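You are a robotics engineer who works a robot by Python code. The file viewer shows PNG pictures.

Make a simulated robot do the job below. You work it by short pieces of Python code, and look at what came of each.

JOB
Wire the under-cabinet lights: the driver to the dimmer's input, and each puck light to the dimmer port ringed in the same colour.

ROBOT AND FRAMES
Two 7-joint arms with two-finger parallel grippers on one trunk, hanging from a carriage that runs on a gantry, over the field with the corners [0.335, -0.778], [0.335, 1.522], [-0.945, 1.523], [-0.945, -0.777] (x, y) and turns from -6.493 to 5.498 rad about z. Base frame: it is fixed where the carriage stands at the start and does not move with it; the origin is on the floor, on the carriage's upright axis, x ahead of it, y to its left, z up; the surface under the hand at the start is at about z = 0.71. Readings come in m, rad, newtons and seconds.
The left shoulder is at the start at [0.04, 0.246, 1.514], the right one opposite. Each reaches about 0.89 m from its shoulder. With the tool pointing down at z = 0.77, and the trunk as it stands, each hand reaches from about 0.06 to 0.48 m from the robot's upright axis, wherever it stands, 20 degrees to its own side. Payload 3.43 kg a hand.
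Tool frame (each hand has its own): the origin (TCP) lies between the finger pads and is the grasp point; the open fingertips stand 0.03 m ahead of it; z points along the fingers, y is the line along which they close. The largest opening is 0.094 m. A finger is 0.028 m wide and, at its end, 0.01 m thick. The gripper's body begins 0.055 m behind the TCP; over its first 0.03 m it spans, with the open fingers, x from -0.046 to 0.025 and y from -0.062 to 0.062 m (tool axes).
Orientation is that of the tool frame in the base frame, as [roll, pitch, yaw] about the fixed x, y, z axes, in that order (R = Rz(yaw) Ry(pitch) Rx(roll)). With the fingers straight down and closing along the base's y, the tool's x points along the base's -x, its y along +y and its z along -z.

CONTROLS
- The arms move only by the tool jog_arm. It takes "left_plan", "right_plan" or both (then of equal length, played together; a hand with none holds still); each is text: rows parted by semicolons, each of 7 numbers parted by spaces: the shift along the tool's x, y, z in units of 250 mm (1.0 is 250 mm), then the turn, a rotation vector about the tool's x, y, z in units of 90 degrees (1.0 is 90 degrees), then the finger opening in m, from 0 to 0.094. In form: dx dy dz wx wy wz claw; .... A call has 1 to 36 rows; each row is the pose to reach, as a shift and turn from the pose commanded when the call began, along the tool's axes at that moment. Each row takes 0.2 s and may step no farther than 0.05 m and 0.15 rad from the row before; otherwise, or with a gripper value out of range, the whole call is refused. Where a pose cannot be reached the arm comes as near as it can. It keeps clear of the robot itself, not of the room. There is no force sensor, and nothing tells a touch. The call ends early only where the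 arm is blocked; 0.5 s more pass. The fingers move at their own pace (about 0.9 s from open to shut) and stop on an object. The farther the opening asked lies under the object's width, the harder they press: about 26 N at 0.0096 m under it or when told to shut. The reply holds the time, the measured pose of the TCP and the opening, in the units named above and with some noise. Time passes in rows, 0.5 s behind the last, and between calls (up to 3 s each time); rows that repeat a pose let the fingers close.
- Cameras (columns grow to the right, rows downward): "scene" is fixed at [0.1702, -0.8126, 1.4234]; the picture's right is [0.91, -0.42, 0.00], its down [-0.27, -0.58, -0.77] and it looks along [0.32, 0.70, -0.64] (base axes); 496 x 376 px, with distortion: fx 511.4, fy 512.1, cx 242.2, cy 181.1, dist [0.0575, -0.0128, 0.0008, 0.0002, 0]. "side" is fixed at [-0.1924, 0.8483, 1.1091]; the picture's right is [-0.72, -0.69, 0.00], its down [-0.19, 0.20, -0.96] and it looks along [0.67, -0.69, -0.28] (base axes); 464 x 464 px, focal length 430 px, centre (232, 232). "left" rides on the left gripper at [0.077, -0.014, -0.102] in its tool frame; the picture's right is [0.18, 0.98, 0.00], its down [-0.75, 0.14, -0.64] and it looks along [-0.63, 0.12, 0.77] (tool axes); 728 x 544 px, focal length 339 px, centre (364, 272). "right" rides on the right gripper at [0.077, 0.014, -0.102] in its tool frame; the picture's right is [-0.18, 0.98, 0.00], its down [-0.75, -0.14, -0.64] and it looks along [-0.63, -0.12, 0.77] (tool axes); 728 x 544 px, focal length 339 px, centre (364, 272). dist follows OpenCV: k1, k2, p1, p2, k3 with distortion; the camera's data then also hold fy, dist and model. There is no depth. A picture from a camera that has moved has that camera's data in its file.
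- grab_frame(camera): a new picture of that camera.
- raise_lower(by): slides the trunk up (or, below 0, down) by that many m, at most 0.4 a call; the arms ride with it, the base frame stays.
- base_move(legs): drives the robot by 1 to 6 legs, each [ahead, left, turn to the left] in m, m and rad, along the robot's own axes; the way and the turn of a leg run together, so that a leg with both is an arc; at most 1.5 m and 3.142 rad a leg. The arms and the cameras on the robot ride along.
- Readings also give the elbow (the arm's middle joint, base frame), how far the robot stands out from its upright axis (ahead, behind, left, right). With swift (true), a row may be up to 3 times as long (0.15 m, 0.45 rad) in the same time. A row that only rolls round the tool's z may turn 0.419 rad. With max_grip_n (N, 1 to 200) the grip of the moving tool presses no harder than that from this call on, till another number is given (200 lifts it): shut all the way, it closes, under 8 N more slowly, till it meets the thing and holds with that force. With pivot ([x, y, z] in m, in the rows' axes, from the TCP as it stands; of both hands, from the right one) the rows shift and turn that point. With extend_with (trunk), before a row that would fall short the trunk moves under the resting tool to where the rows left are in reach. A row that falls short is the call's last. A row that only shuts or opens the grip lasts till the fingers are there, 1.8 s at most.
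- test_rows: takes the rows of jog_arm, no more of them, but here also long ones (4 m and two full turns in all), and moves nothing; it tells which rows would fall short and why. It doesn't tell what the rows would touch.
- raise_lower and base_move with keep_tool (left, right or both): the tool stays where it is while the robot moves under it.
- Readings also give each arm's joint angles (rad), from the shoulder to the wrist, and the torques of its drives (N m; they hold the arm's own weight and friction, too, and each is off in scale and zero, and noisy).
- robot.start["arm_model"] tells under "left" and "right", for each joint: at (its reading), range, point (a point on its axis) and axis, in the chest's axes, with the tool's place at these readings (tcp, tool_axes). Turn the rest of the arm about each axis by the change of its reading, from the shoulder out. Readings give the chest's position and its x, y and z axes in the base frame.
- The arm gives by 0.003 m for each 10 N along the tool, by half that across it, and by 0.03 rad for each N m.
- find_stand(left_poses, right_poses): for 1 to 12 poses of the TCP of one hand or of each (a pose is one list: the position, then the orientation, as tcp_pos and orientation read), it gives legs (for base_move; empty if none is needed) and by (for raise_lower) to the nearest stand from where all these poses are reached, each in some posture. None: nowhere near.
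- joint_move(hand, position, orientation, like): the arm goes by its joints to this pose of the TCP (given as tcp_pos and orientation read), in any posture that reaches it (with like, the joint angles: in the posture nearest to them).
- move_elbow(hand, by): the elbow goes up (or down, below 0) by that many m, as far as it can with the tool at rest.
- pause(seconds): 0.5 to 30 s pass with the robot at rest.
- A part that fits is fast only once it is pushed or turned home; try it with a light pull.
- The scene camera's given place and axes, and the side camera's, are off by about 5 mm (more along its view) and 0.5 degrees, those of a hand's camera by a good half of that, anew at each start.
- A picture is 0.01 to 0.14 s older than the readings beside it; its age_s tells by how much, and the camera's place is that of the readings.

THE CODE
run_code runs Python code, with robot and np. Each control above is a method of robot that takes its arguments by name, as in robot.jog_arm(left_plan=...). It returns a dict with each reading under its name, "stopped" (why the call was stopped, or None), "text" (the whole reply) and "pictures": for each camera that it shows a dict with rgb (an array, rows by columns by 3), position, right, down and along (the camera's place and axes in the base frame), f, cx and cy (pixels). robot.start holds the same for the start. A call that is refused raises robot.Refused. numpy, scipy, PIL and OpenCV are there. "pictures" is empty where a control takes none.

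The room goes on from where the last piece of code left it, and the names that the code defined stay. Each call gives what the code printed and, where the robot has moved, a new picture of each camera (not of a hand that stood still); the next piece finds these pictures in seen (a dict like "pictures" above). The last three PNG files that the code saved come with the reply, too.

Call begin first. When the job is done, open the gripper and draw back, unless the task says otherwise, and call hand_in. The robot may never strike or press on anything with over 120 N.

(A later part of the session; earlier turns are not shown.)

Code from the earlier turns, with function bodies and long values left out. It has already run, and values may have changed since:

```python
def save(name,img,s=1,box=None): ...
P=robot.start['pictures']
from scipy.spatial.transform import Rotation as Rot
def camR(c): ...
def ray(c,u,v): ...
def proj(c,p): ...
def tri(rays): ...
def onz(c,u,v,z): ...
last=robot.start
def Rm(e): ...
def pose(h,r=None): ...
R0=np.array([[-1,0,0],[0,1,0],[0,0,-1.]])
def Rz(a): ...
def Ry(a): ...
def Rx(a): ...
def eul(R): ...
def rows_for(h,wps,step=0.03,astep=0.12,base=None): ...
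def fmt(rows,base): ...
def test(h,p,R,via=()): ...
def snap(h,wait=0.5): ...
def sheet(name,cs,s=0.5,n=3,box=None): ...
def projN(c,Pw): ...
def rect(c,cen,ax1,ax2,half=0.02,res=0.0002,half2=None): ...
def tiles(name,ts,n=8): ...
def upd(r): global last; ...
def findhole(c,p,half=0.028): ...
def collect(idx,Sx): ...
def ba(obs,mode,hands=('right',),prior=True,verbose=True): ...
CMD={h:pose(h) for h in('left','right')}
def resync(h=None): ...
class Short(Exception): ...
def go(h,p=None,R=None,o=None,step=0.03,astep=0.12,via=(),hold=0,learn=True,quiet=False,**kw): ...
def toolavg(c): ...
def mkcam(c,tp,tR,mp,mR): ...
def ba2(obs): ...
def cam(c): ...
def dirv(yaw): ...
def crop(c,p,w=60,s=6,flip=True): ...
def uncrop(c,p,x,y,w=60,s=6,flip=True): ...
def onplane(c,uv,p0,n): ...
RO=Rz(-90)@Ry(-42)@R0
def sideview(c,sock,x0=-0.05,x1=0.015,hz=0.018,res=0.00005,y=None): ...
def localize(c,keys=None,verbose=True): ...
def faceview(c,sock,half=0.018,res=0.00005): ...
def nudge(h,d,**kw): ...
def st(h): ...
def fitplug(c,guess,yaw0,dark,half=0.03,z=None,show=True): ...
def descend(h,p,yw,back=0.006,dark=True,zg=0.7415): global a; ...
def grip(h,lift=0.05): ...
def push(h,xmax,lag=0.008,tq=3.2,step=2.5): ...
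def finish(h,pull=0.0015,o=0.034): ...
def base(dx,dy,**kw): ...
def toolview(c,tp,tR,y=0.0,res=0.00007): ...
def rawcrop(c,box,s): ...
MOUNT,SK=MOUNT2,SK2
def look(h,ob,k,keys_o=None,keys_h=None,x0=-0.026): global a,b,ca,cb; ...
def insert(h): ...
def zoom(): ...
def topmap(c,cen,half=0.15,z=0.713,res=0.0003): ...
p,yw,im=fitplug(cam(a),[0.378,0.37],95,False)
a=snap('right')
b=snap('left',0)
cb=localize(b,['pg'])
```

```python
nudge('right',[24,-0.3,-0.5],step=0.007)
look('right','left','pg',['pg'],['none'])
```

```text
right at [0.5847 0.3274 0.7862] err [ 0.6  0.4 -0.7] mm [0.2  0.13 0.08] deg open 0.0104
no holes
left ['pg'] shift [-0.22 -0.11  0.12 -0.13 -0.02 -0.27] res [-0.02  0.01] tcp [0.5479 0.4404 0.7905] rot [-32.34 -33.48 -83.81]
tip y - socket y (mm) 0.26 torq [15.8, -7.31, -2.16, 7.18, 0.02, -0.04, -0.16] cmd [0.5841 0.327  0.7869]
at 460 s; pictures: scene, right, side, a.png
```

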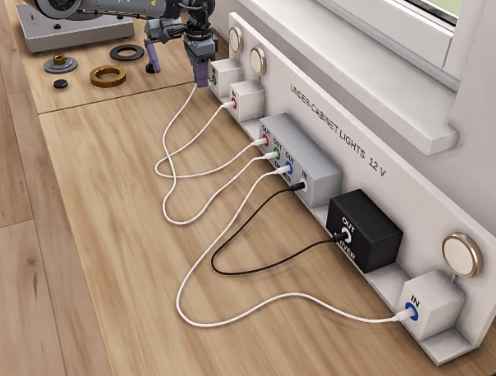

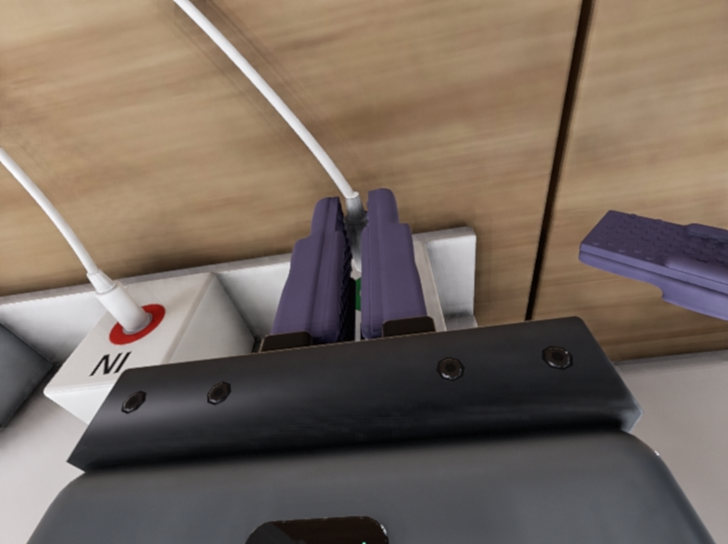

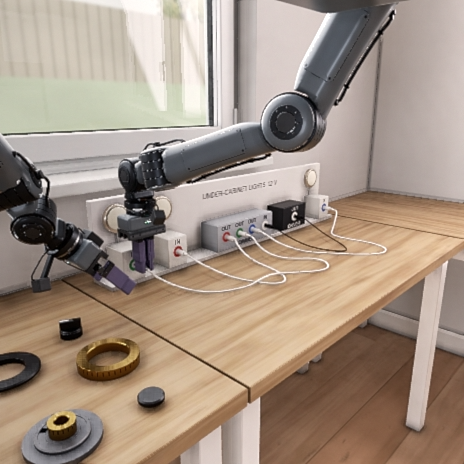

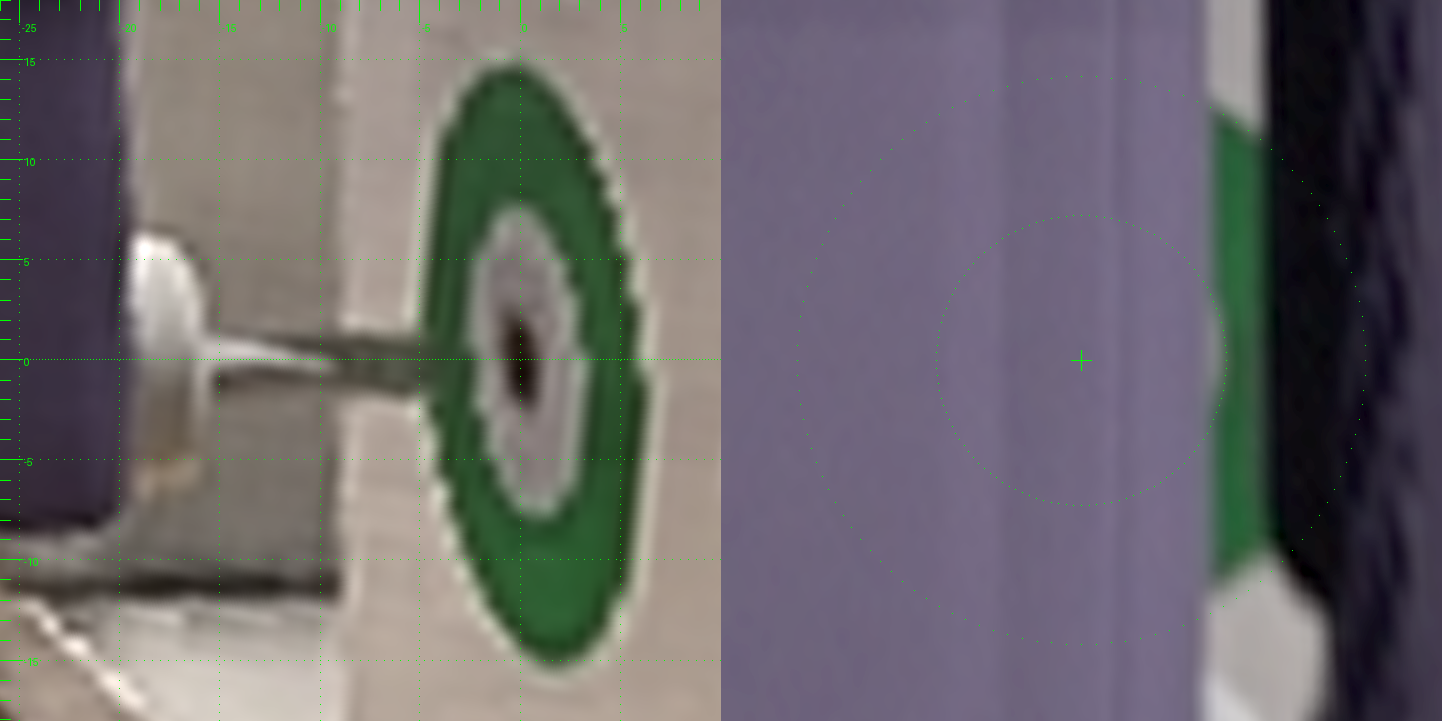

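```python
nudge('right',[1,0.5,0.3])
ok=insert('right')
look('right','left','pg',['none'],['none'])
```

```text
right at [0.5851 0.3261 0.7866] err [ 0.  -1.4 -0.6] mm [0.2  0.13 0.08] deg open 0.0104
cmd 0.5876 meas [0.5872 0.3268 0.7863] tq [0.03, 0.02, -0.02] open 0.0104
cmd 0.5901 meas [0.5897 0.3274 0.7866] tq [-0.05, 0.06, -0.1] open 0.0104
cmd 0.5926 meas [0.5911 0.3266 0.7865] tq [-0.18, 0.6, -0.16] open 0.0104
cmd 0.5951 meas [0.5937 0.3265 0.7878] tq [-0.12, 0.62, -0.16] open 0.0104
cmd 0.5976 meas [0.5949 0.3268 0.7886] tq [-0.2, 0.86, -0.08] open 0.0104
cmd 0.6001 meas [0.5952 0.3267 0.7875] tq [-0.17, 1.41, -0.09] open 0.0104
cmd 0.6026 meas [0.597  0.3266 0.7868] tq [-0.14, 2.1, -0.12] open 0.0104
cmd 0.6051 meas [0.6003 0.3275 0.7869] tq [-0.16, 1.81, -0.12] open 0.0104
cmd 0.6076 meas [0.6011 0.3274 0.7875] tq [-0.17, 2.45, -0.23] open 0.0104
cmd 0.6101 meas [0.6013 0.3274 0.7874] tq [0.02, 3.32, -0.19] open 0.0104
no holes
no holes
tip y - socket y (mm) 0.30 torq [22.14, -5.39, -1.65, 9.25, -0.05, 3.31, -0.07] cmd [0.6101 0.3275 0.7872]
at 466 s; pictures: scene, right, left, side, a.png
```

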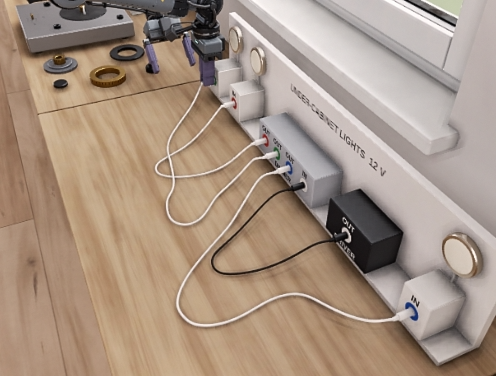

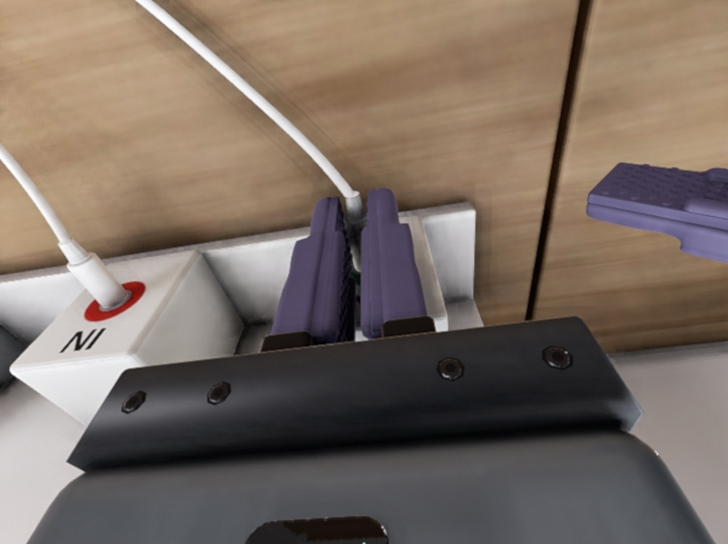

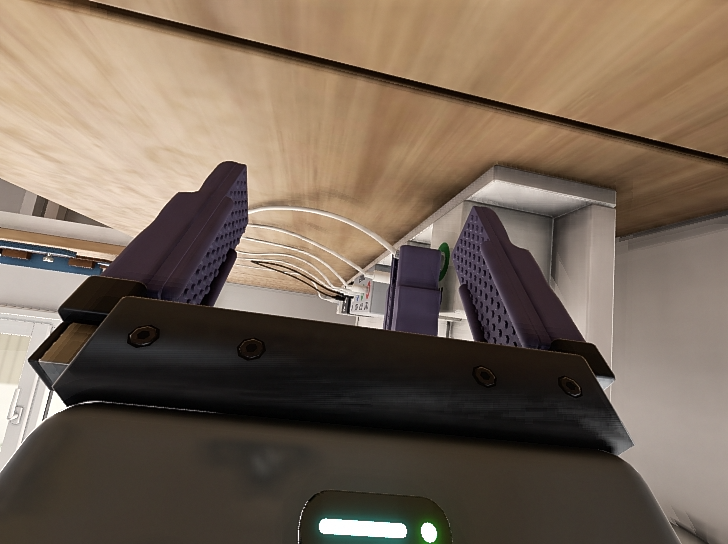

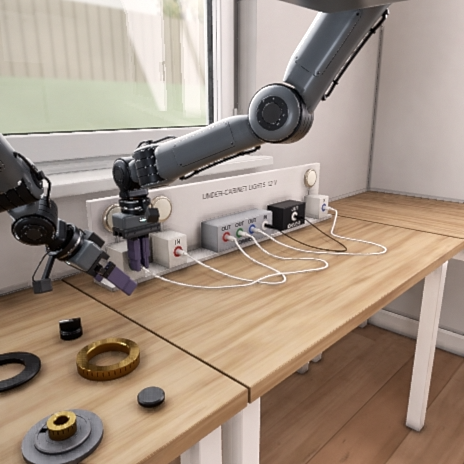

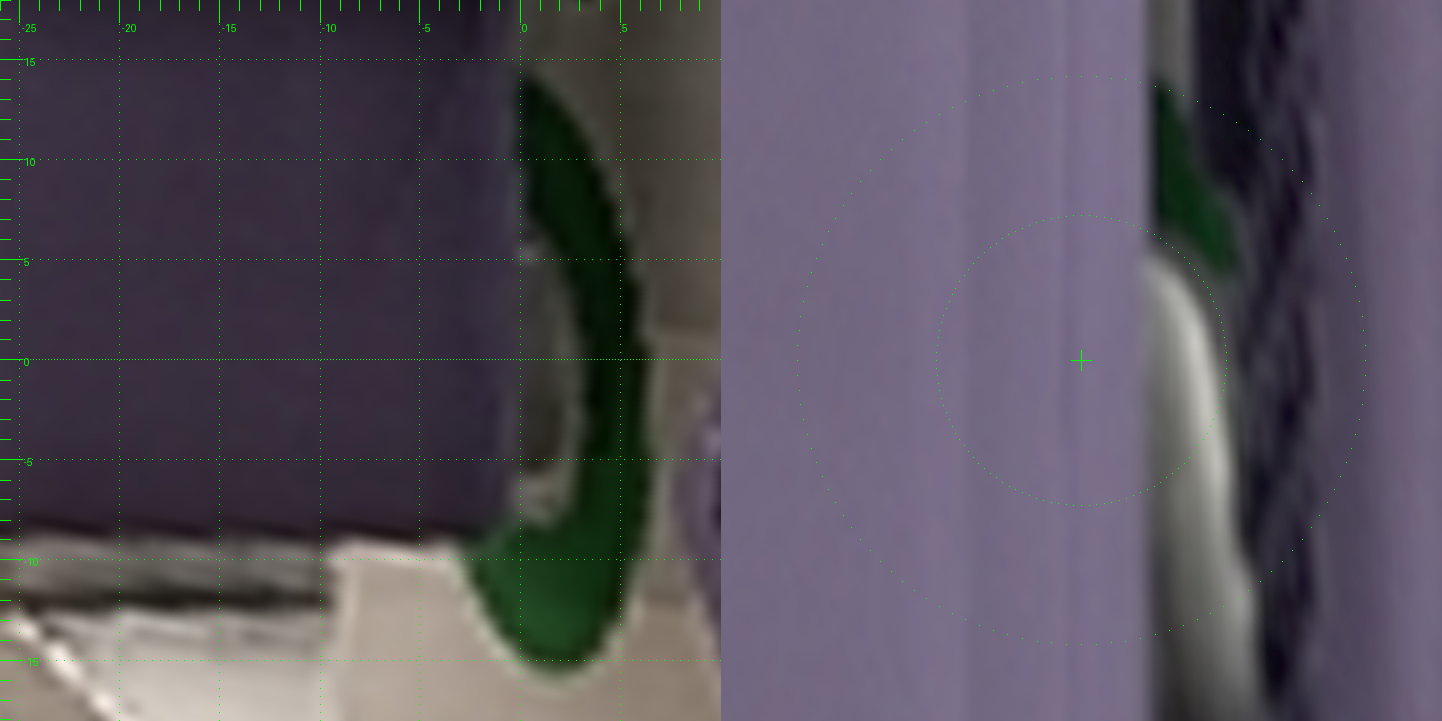

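```python
finish('right',pull=0.0025)
look('right','left','pg',['none'],['none'],x0=-0.03)
```

```text
cmd 0.6018 meas [0.6008 0.3273 0.787 ] tq [-0.12, 0.23, -0.1]
cmd 0.5983 meas [0.6006 0.3273 0.787 ] tq [-0.06, -1.24, -0.11]
cmd 0.6028 meas [0.6007 0.3273 0.7872] tq [-0.05, 0.2, -0.12]
right at [0.6034 0.3277 0.7868] err [ 0.6  0.2 -0.4] mm [0.14 0.19 0.08] deg open 0.0336
right at [0.5915 0.3277 0.8383] err [-1.3  0.2  1.1] mm [0.14 0.19 0.08] deg open 0.0336
no holes
no holes
tip y - socket y (mm) 1.05 torq [16.12, -8.07, -1.53, 7.48, 0.04, 0.03, -0.06] cmd [0.5928 0.3275 0.8372]
at 471 s; pictures: scene, right, left, side, a.png
```

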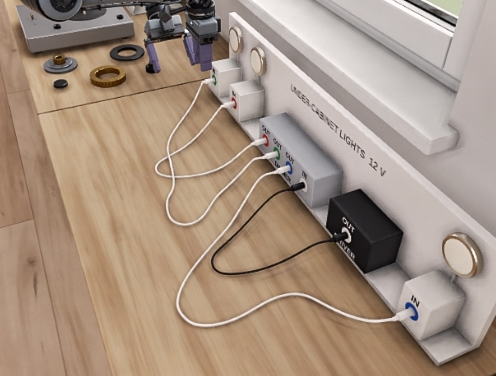

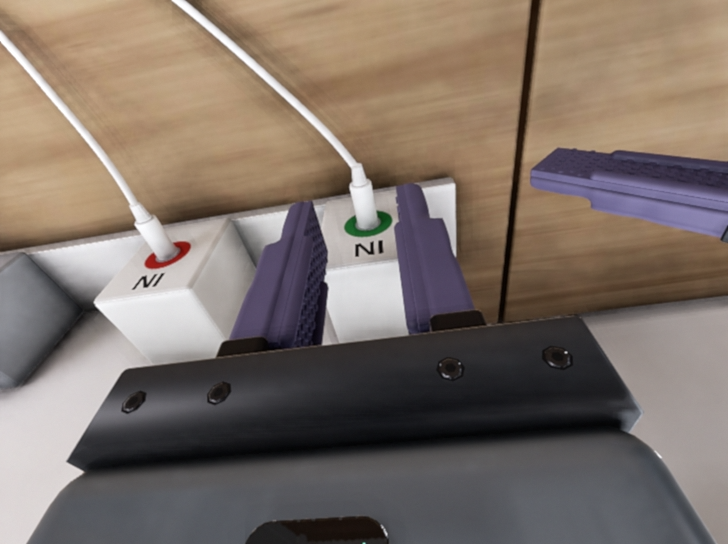

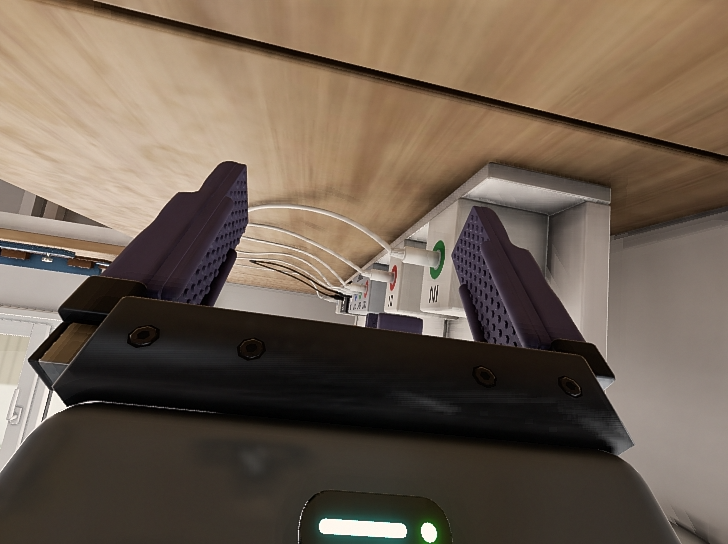

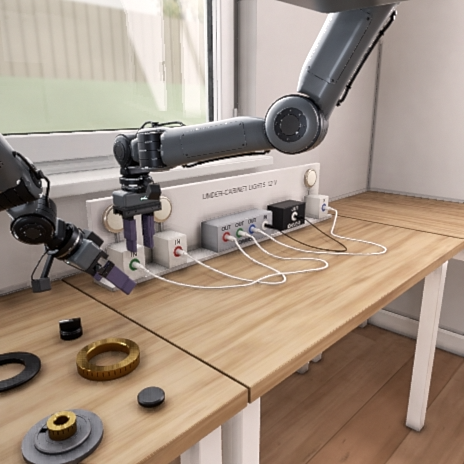

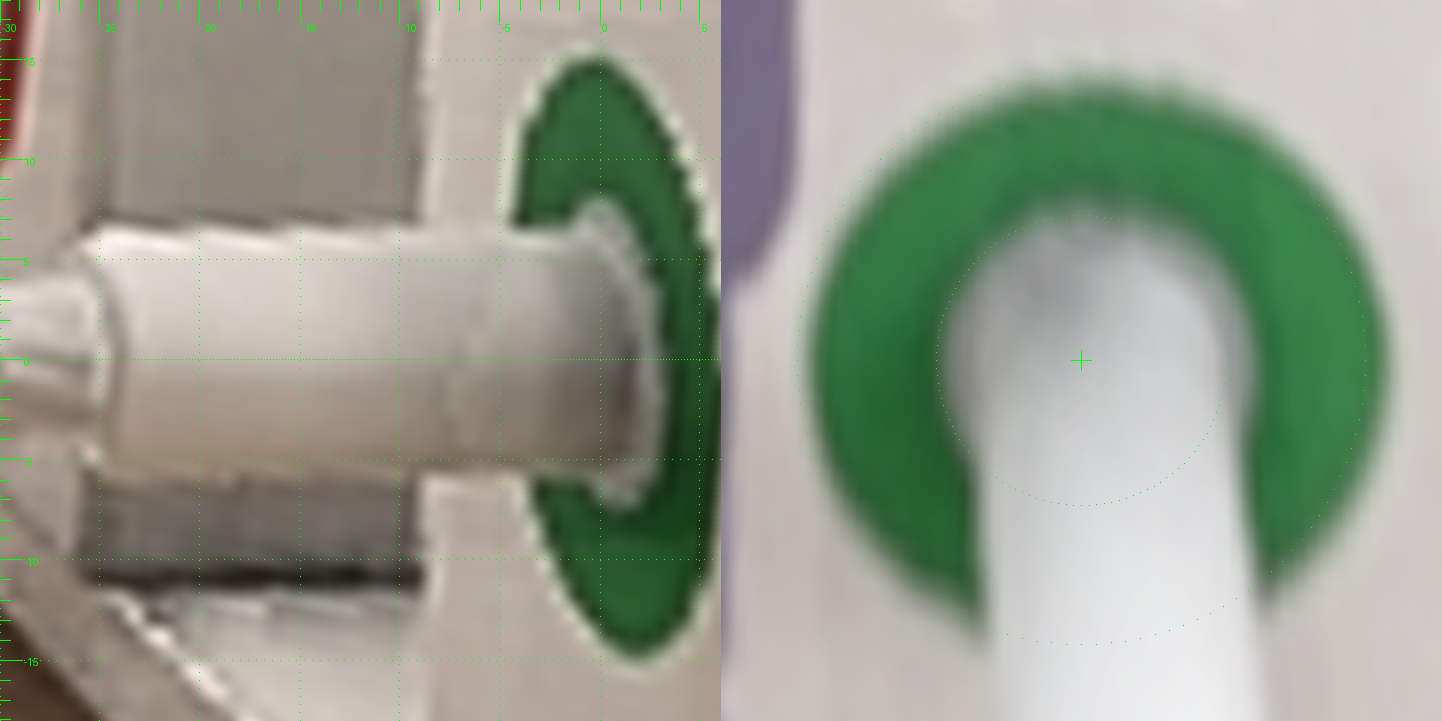

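```python
go('right',[0.43,0.17,0.87],R0,via=[([0.55,0.32,0.86],R0)],o=0.094)
go('left',[0.545,0.43,0.835],Rz(-88)@Ry(-38)@R0,step=0.015)
ts=[]
for k in['pg','pr','dr','dg','db','di','drv','pb']:
    dy=SK[k][1]+0.10-pose('left')[0][1]
    if abs(dy)>0.01: base(0,dy)
    b=snap('left'); ts.append((k,sideview(cam(b),SK[k],-0.04,0.01,0.018,0.0001)))
tiles('a.png',ts,3)
```

```text
right at [0.4305 0.1698 0.8696] err [ 0.5 -0.2 -0.4] mm [ 0.26 -0.06  0.03] deg open 0.0939
left at [0.5443 0.4293 0.8359] err [-0.7 -0.7  0.9] mm [-0.21 -0.12  0.28] deg open 0.0938
chest [0.0825, 0.2694, 1.3894] [0.0833, 0.2664, -0.004] L [0.5459 0.2962 0.8341] R [0.4306 0.0364 0.87  ]
chest [0.0821, 0.0942, 1.3893] [0.0811, 0.0965, -0.005] L [0.5445 0.1222 0.8334] R [ 0.4301 -0.1374  0.8712]
chest [0.0804, 0.0401, 1.3884] [0.0802, 0.0405, 0.002] L [0.5451 0.067  0.8353] R [ 0.4299 -0.191   0.8693]
chest [0.0807, -0.0145, 1.3883] [0.0807, -0.0167, -0.002] L [0.5449 0.0152 0.8354] R [ 0.4304 -0.2454  0.8697]
chest [0.0816, -0.0769, 1.3891] [0.0836, -0.0799, 0.003] L [ 0.5449 -0.0483  0.8355] R [ 0.4304 -0.3073  0.8699]
chest [0.0813, -0.2332, 1.3892] [0.0819, -0.2337, -0.001] L [ 0.5457 -0.2045  0.835 ] R [ 0.4301 -0.4632  0.8696]
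chest [0.0813, -0.4124, 1.3892] [0.0802, -0.4114, 0.006] L [ 0.546  -0.3829  0.8349] R [ 0.4316 -0.6426  0.8706]
at 491 s; pictures: scene, right, left, side, a.png
```

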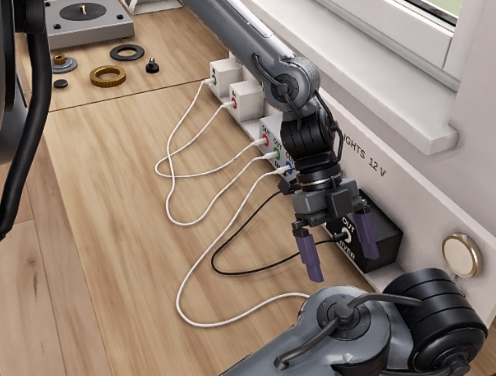

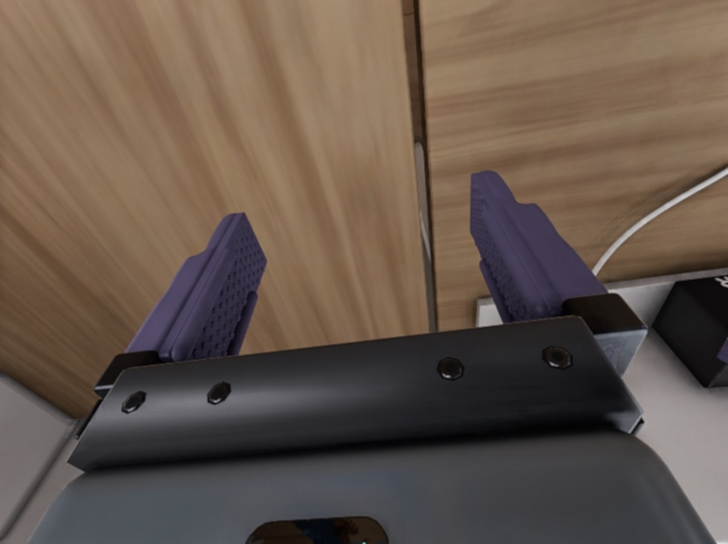

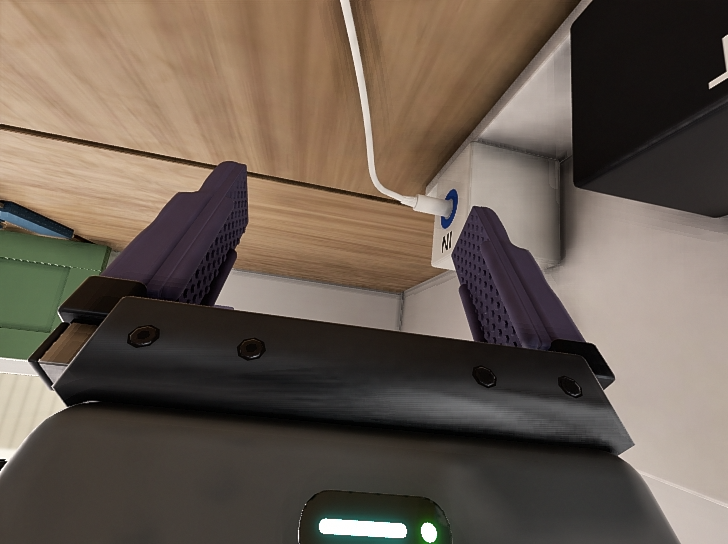

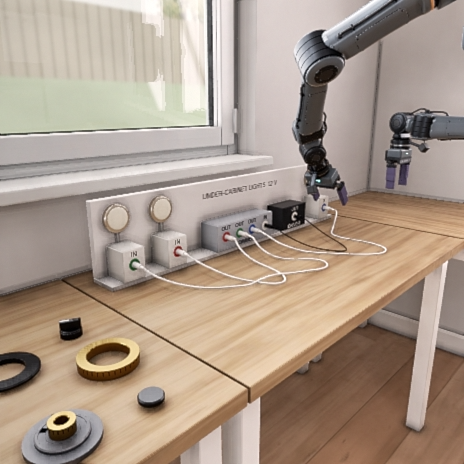

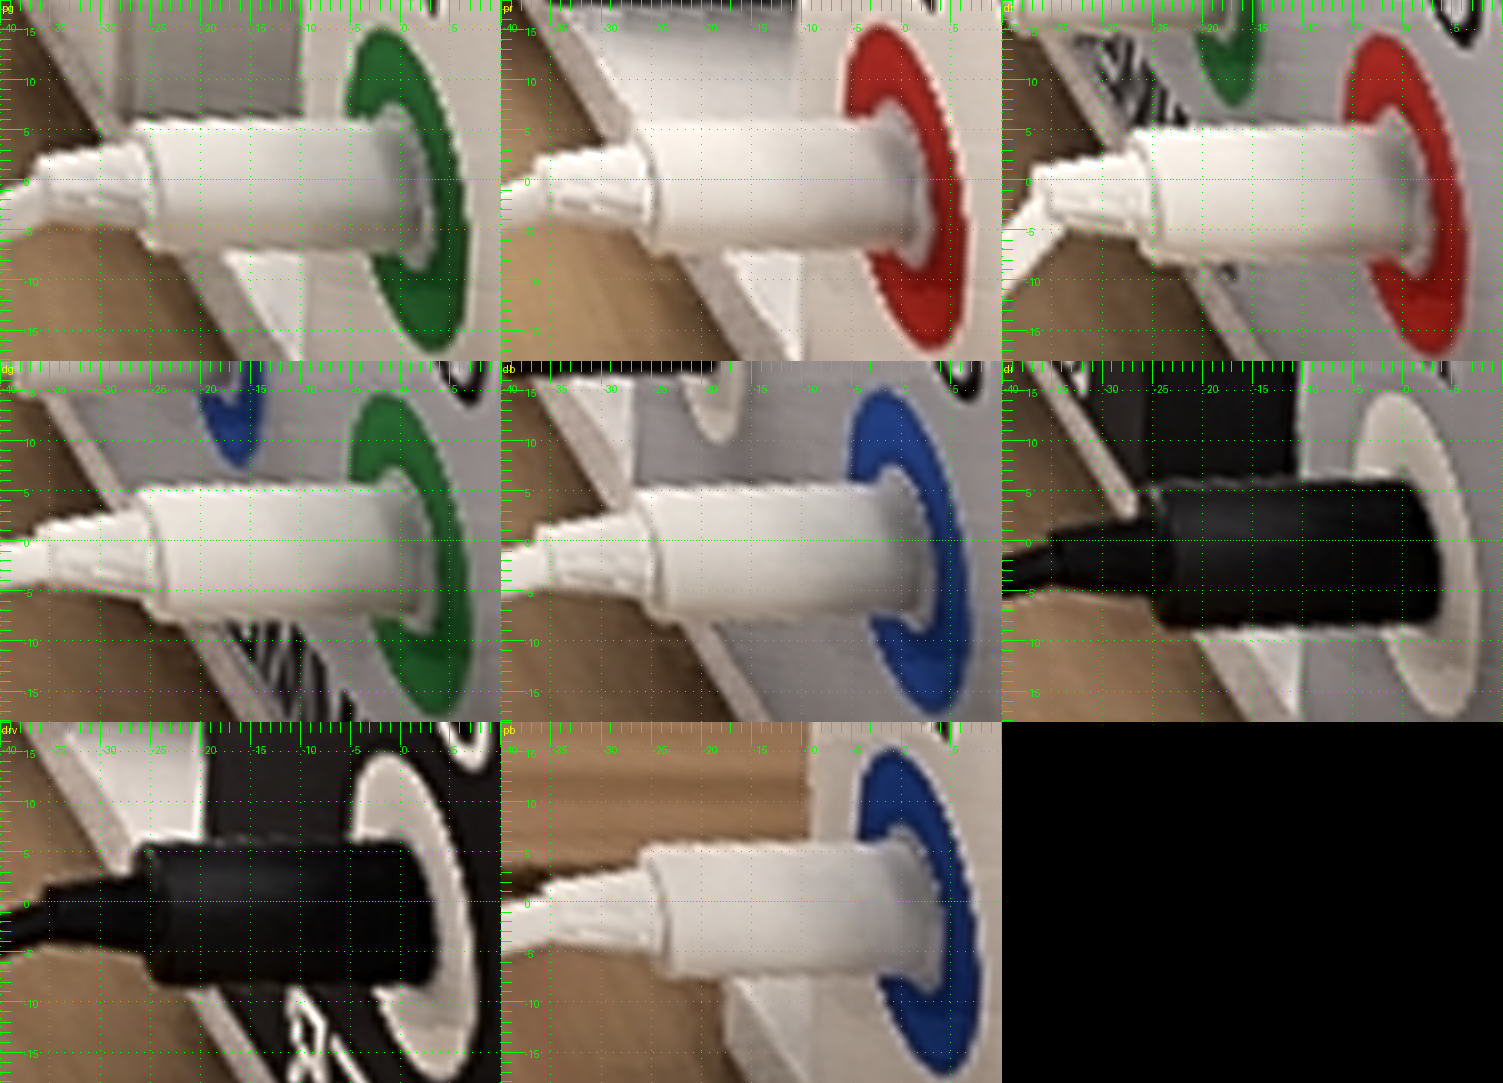

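```python
go('left',[0.48,-0.30,0.88],RO,step=0.02)
base(-0.05,0.45)
r=upd(robot.raise_lower(by=0.17)); resync()
base(-0.20,0.0)
upd(robot.pause(seconds=3))
s1=robot.grab_frame(camera='side')['pictures']['side']['rgb']; s2=robot.grab_frame(camera='scene')['pictures']['scene']['rgb']
save('a.png',np.hstack([P['side']['rgb'],s1]),1.7); save('b.png',s2,2.5)
print(last['text'])
```

```text
left at [ 0.4788 -0.2992  0.8779] err [-1.2  0.8 -2.1] mm [-0.11  0.07 -0.05] deg open 0.0938
chest [0.0311, 0.0385, 1.3893] [0.0319, 0.0374, 0.003] L [0.4281 0.1522 0.8796] R [ 0.3808 -0.1903  0.8697]
chest [-0.165, 0.0375, 1.5587] [-0.1683, 0.0393, 0.0] L [0.232  0.1524 1.0496] R [ 0.1844 -0.193   1.0399]
clock: 504.0
left_tcp_pos: [0.231, 0.1523, 1.0491]
left_orientation: [-3.14, 0.735, 1.573]
left_opening: 0.0938
left_joint angles: [1.037, 0.812, -1.841, 1.665, -0.435, 0.143, 0.695]
left_joint torques: [21.59, 2.08, 5.87, 4.57, 0.58, 0.21, 0.2]
left_elbow: [0.0877, 0.5081, 1.4229]
right_tcp_pos: [0.1837, -0.1923, 1.0393]
right_orientation: [3.137, 0.003, -3.136]
right_opening: 0.0939
right_joint angles: [-0.23, 0.077, -0.164, 1.915, 0.368, -1.681, -0.192]
right_joint torques: [6.46, -0.98, -1.45, 7.48, 0.12, -0.04, -0.08]
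right_elbow: [-0.1731, -0.2294, 1.225]
trunk travel left (down, up): [-0.712, 0.069]
robot x, y, heading: [-0.1688, 0.0393, 0.0]
stands out: [0.46, 0.094, 0.549, 0.324]
chest position: [-0.1663, 0.0393, 1.5594]
chest axes: [[1.0, 0.0005, 0.0], [-0.0005, 1.0, 0.0], [0.0, 0.0, 1.0]]
at 504 s; pictures: scene, right, left, side, a.png, b.png
```

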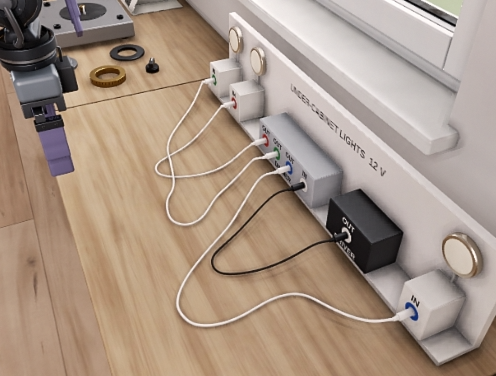

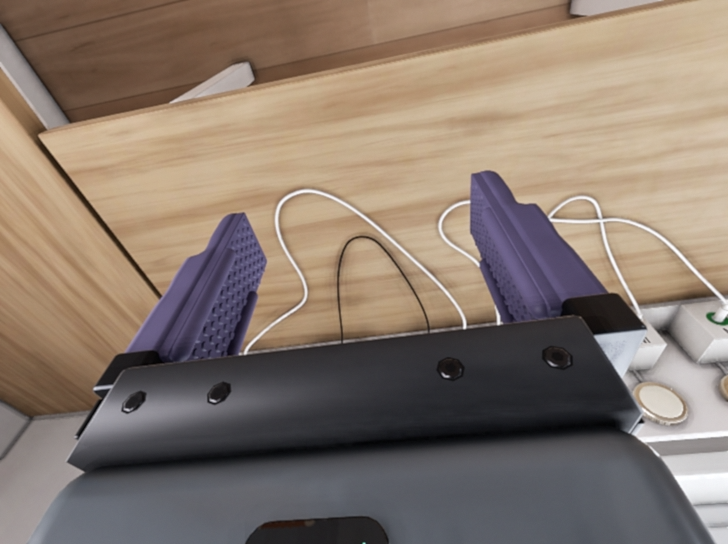

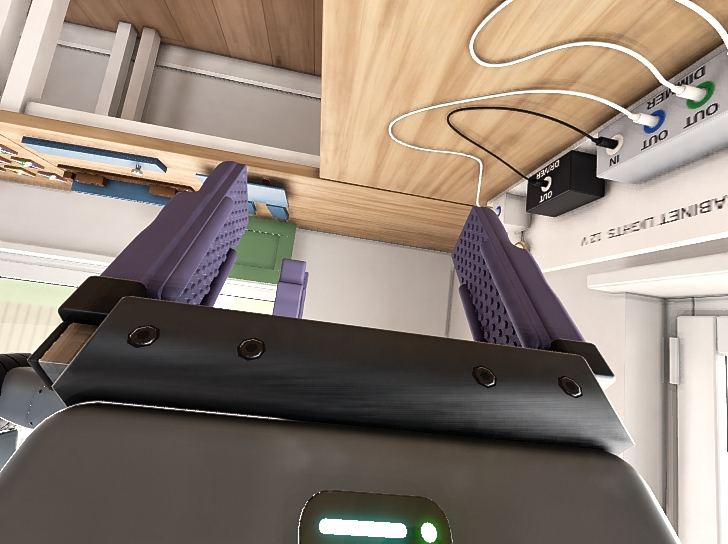

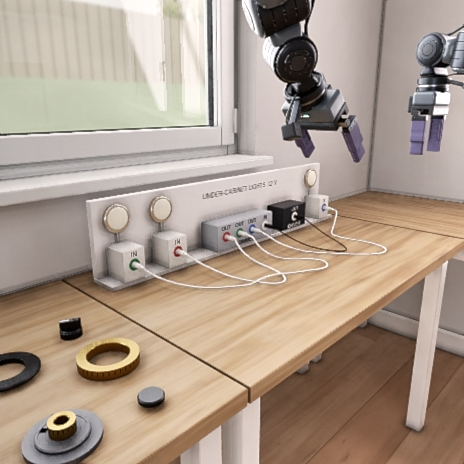

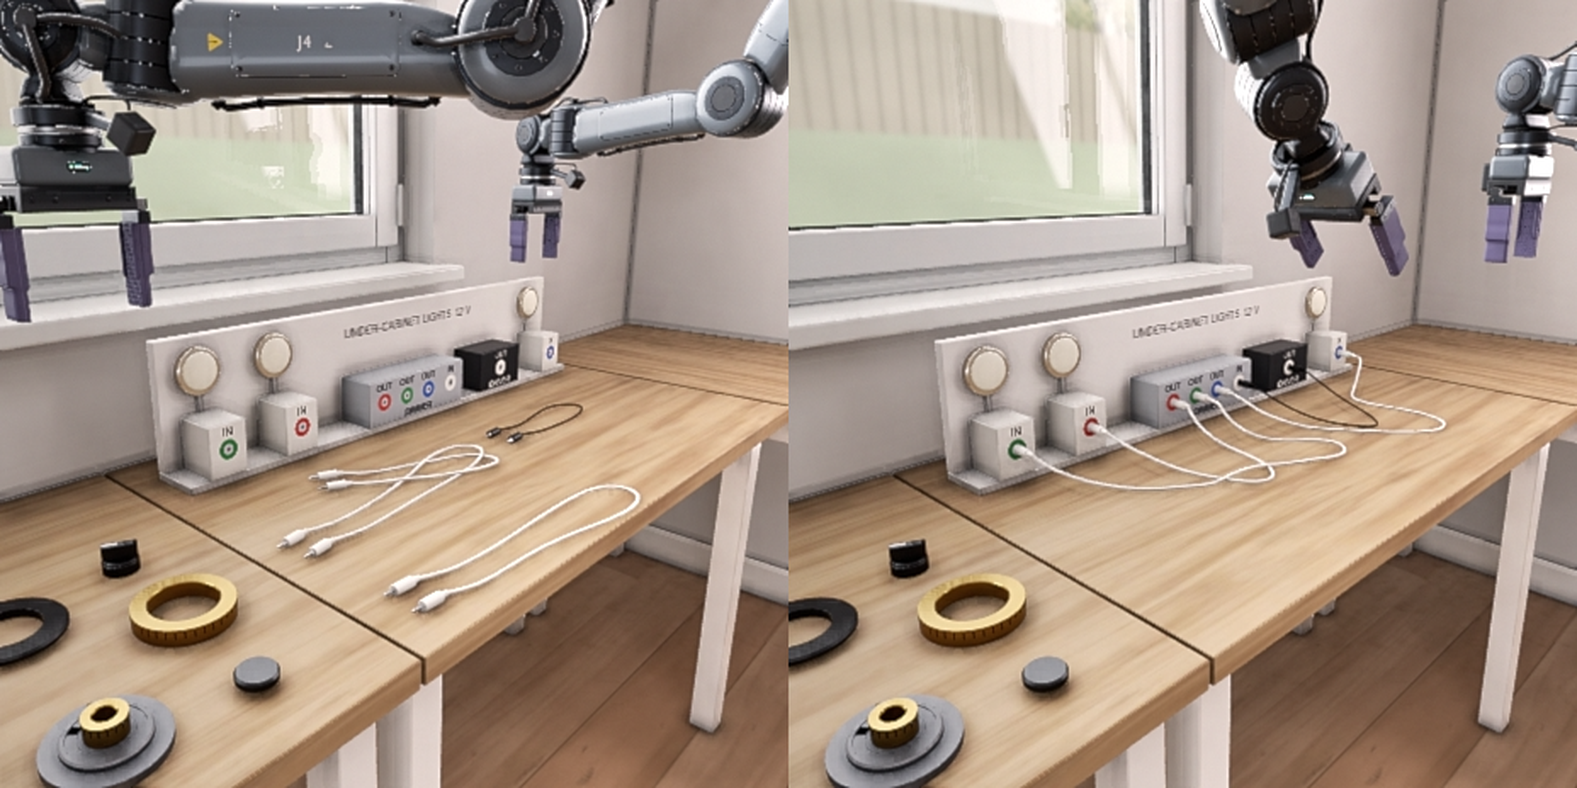

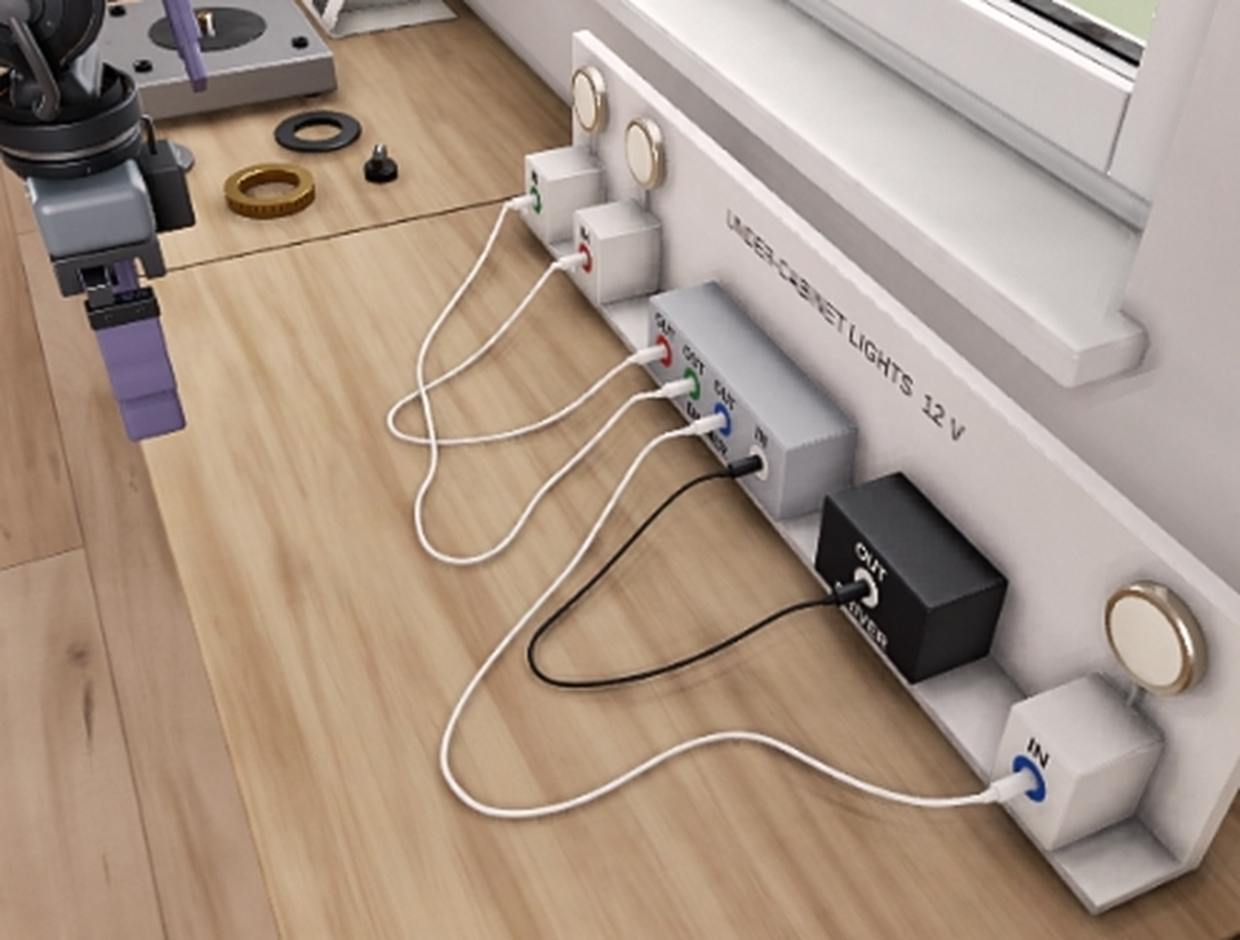

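Request:
hand_in()

```text
Handed in.
```

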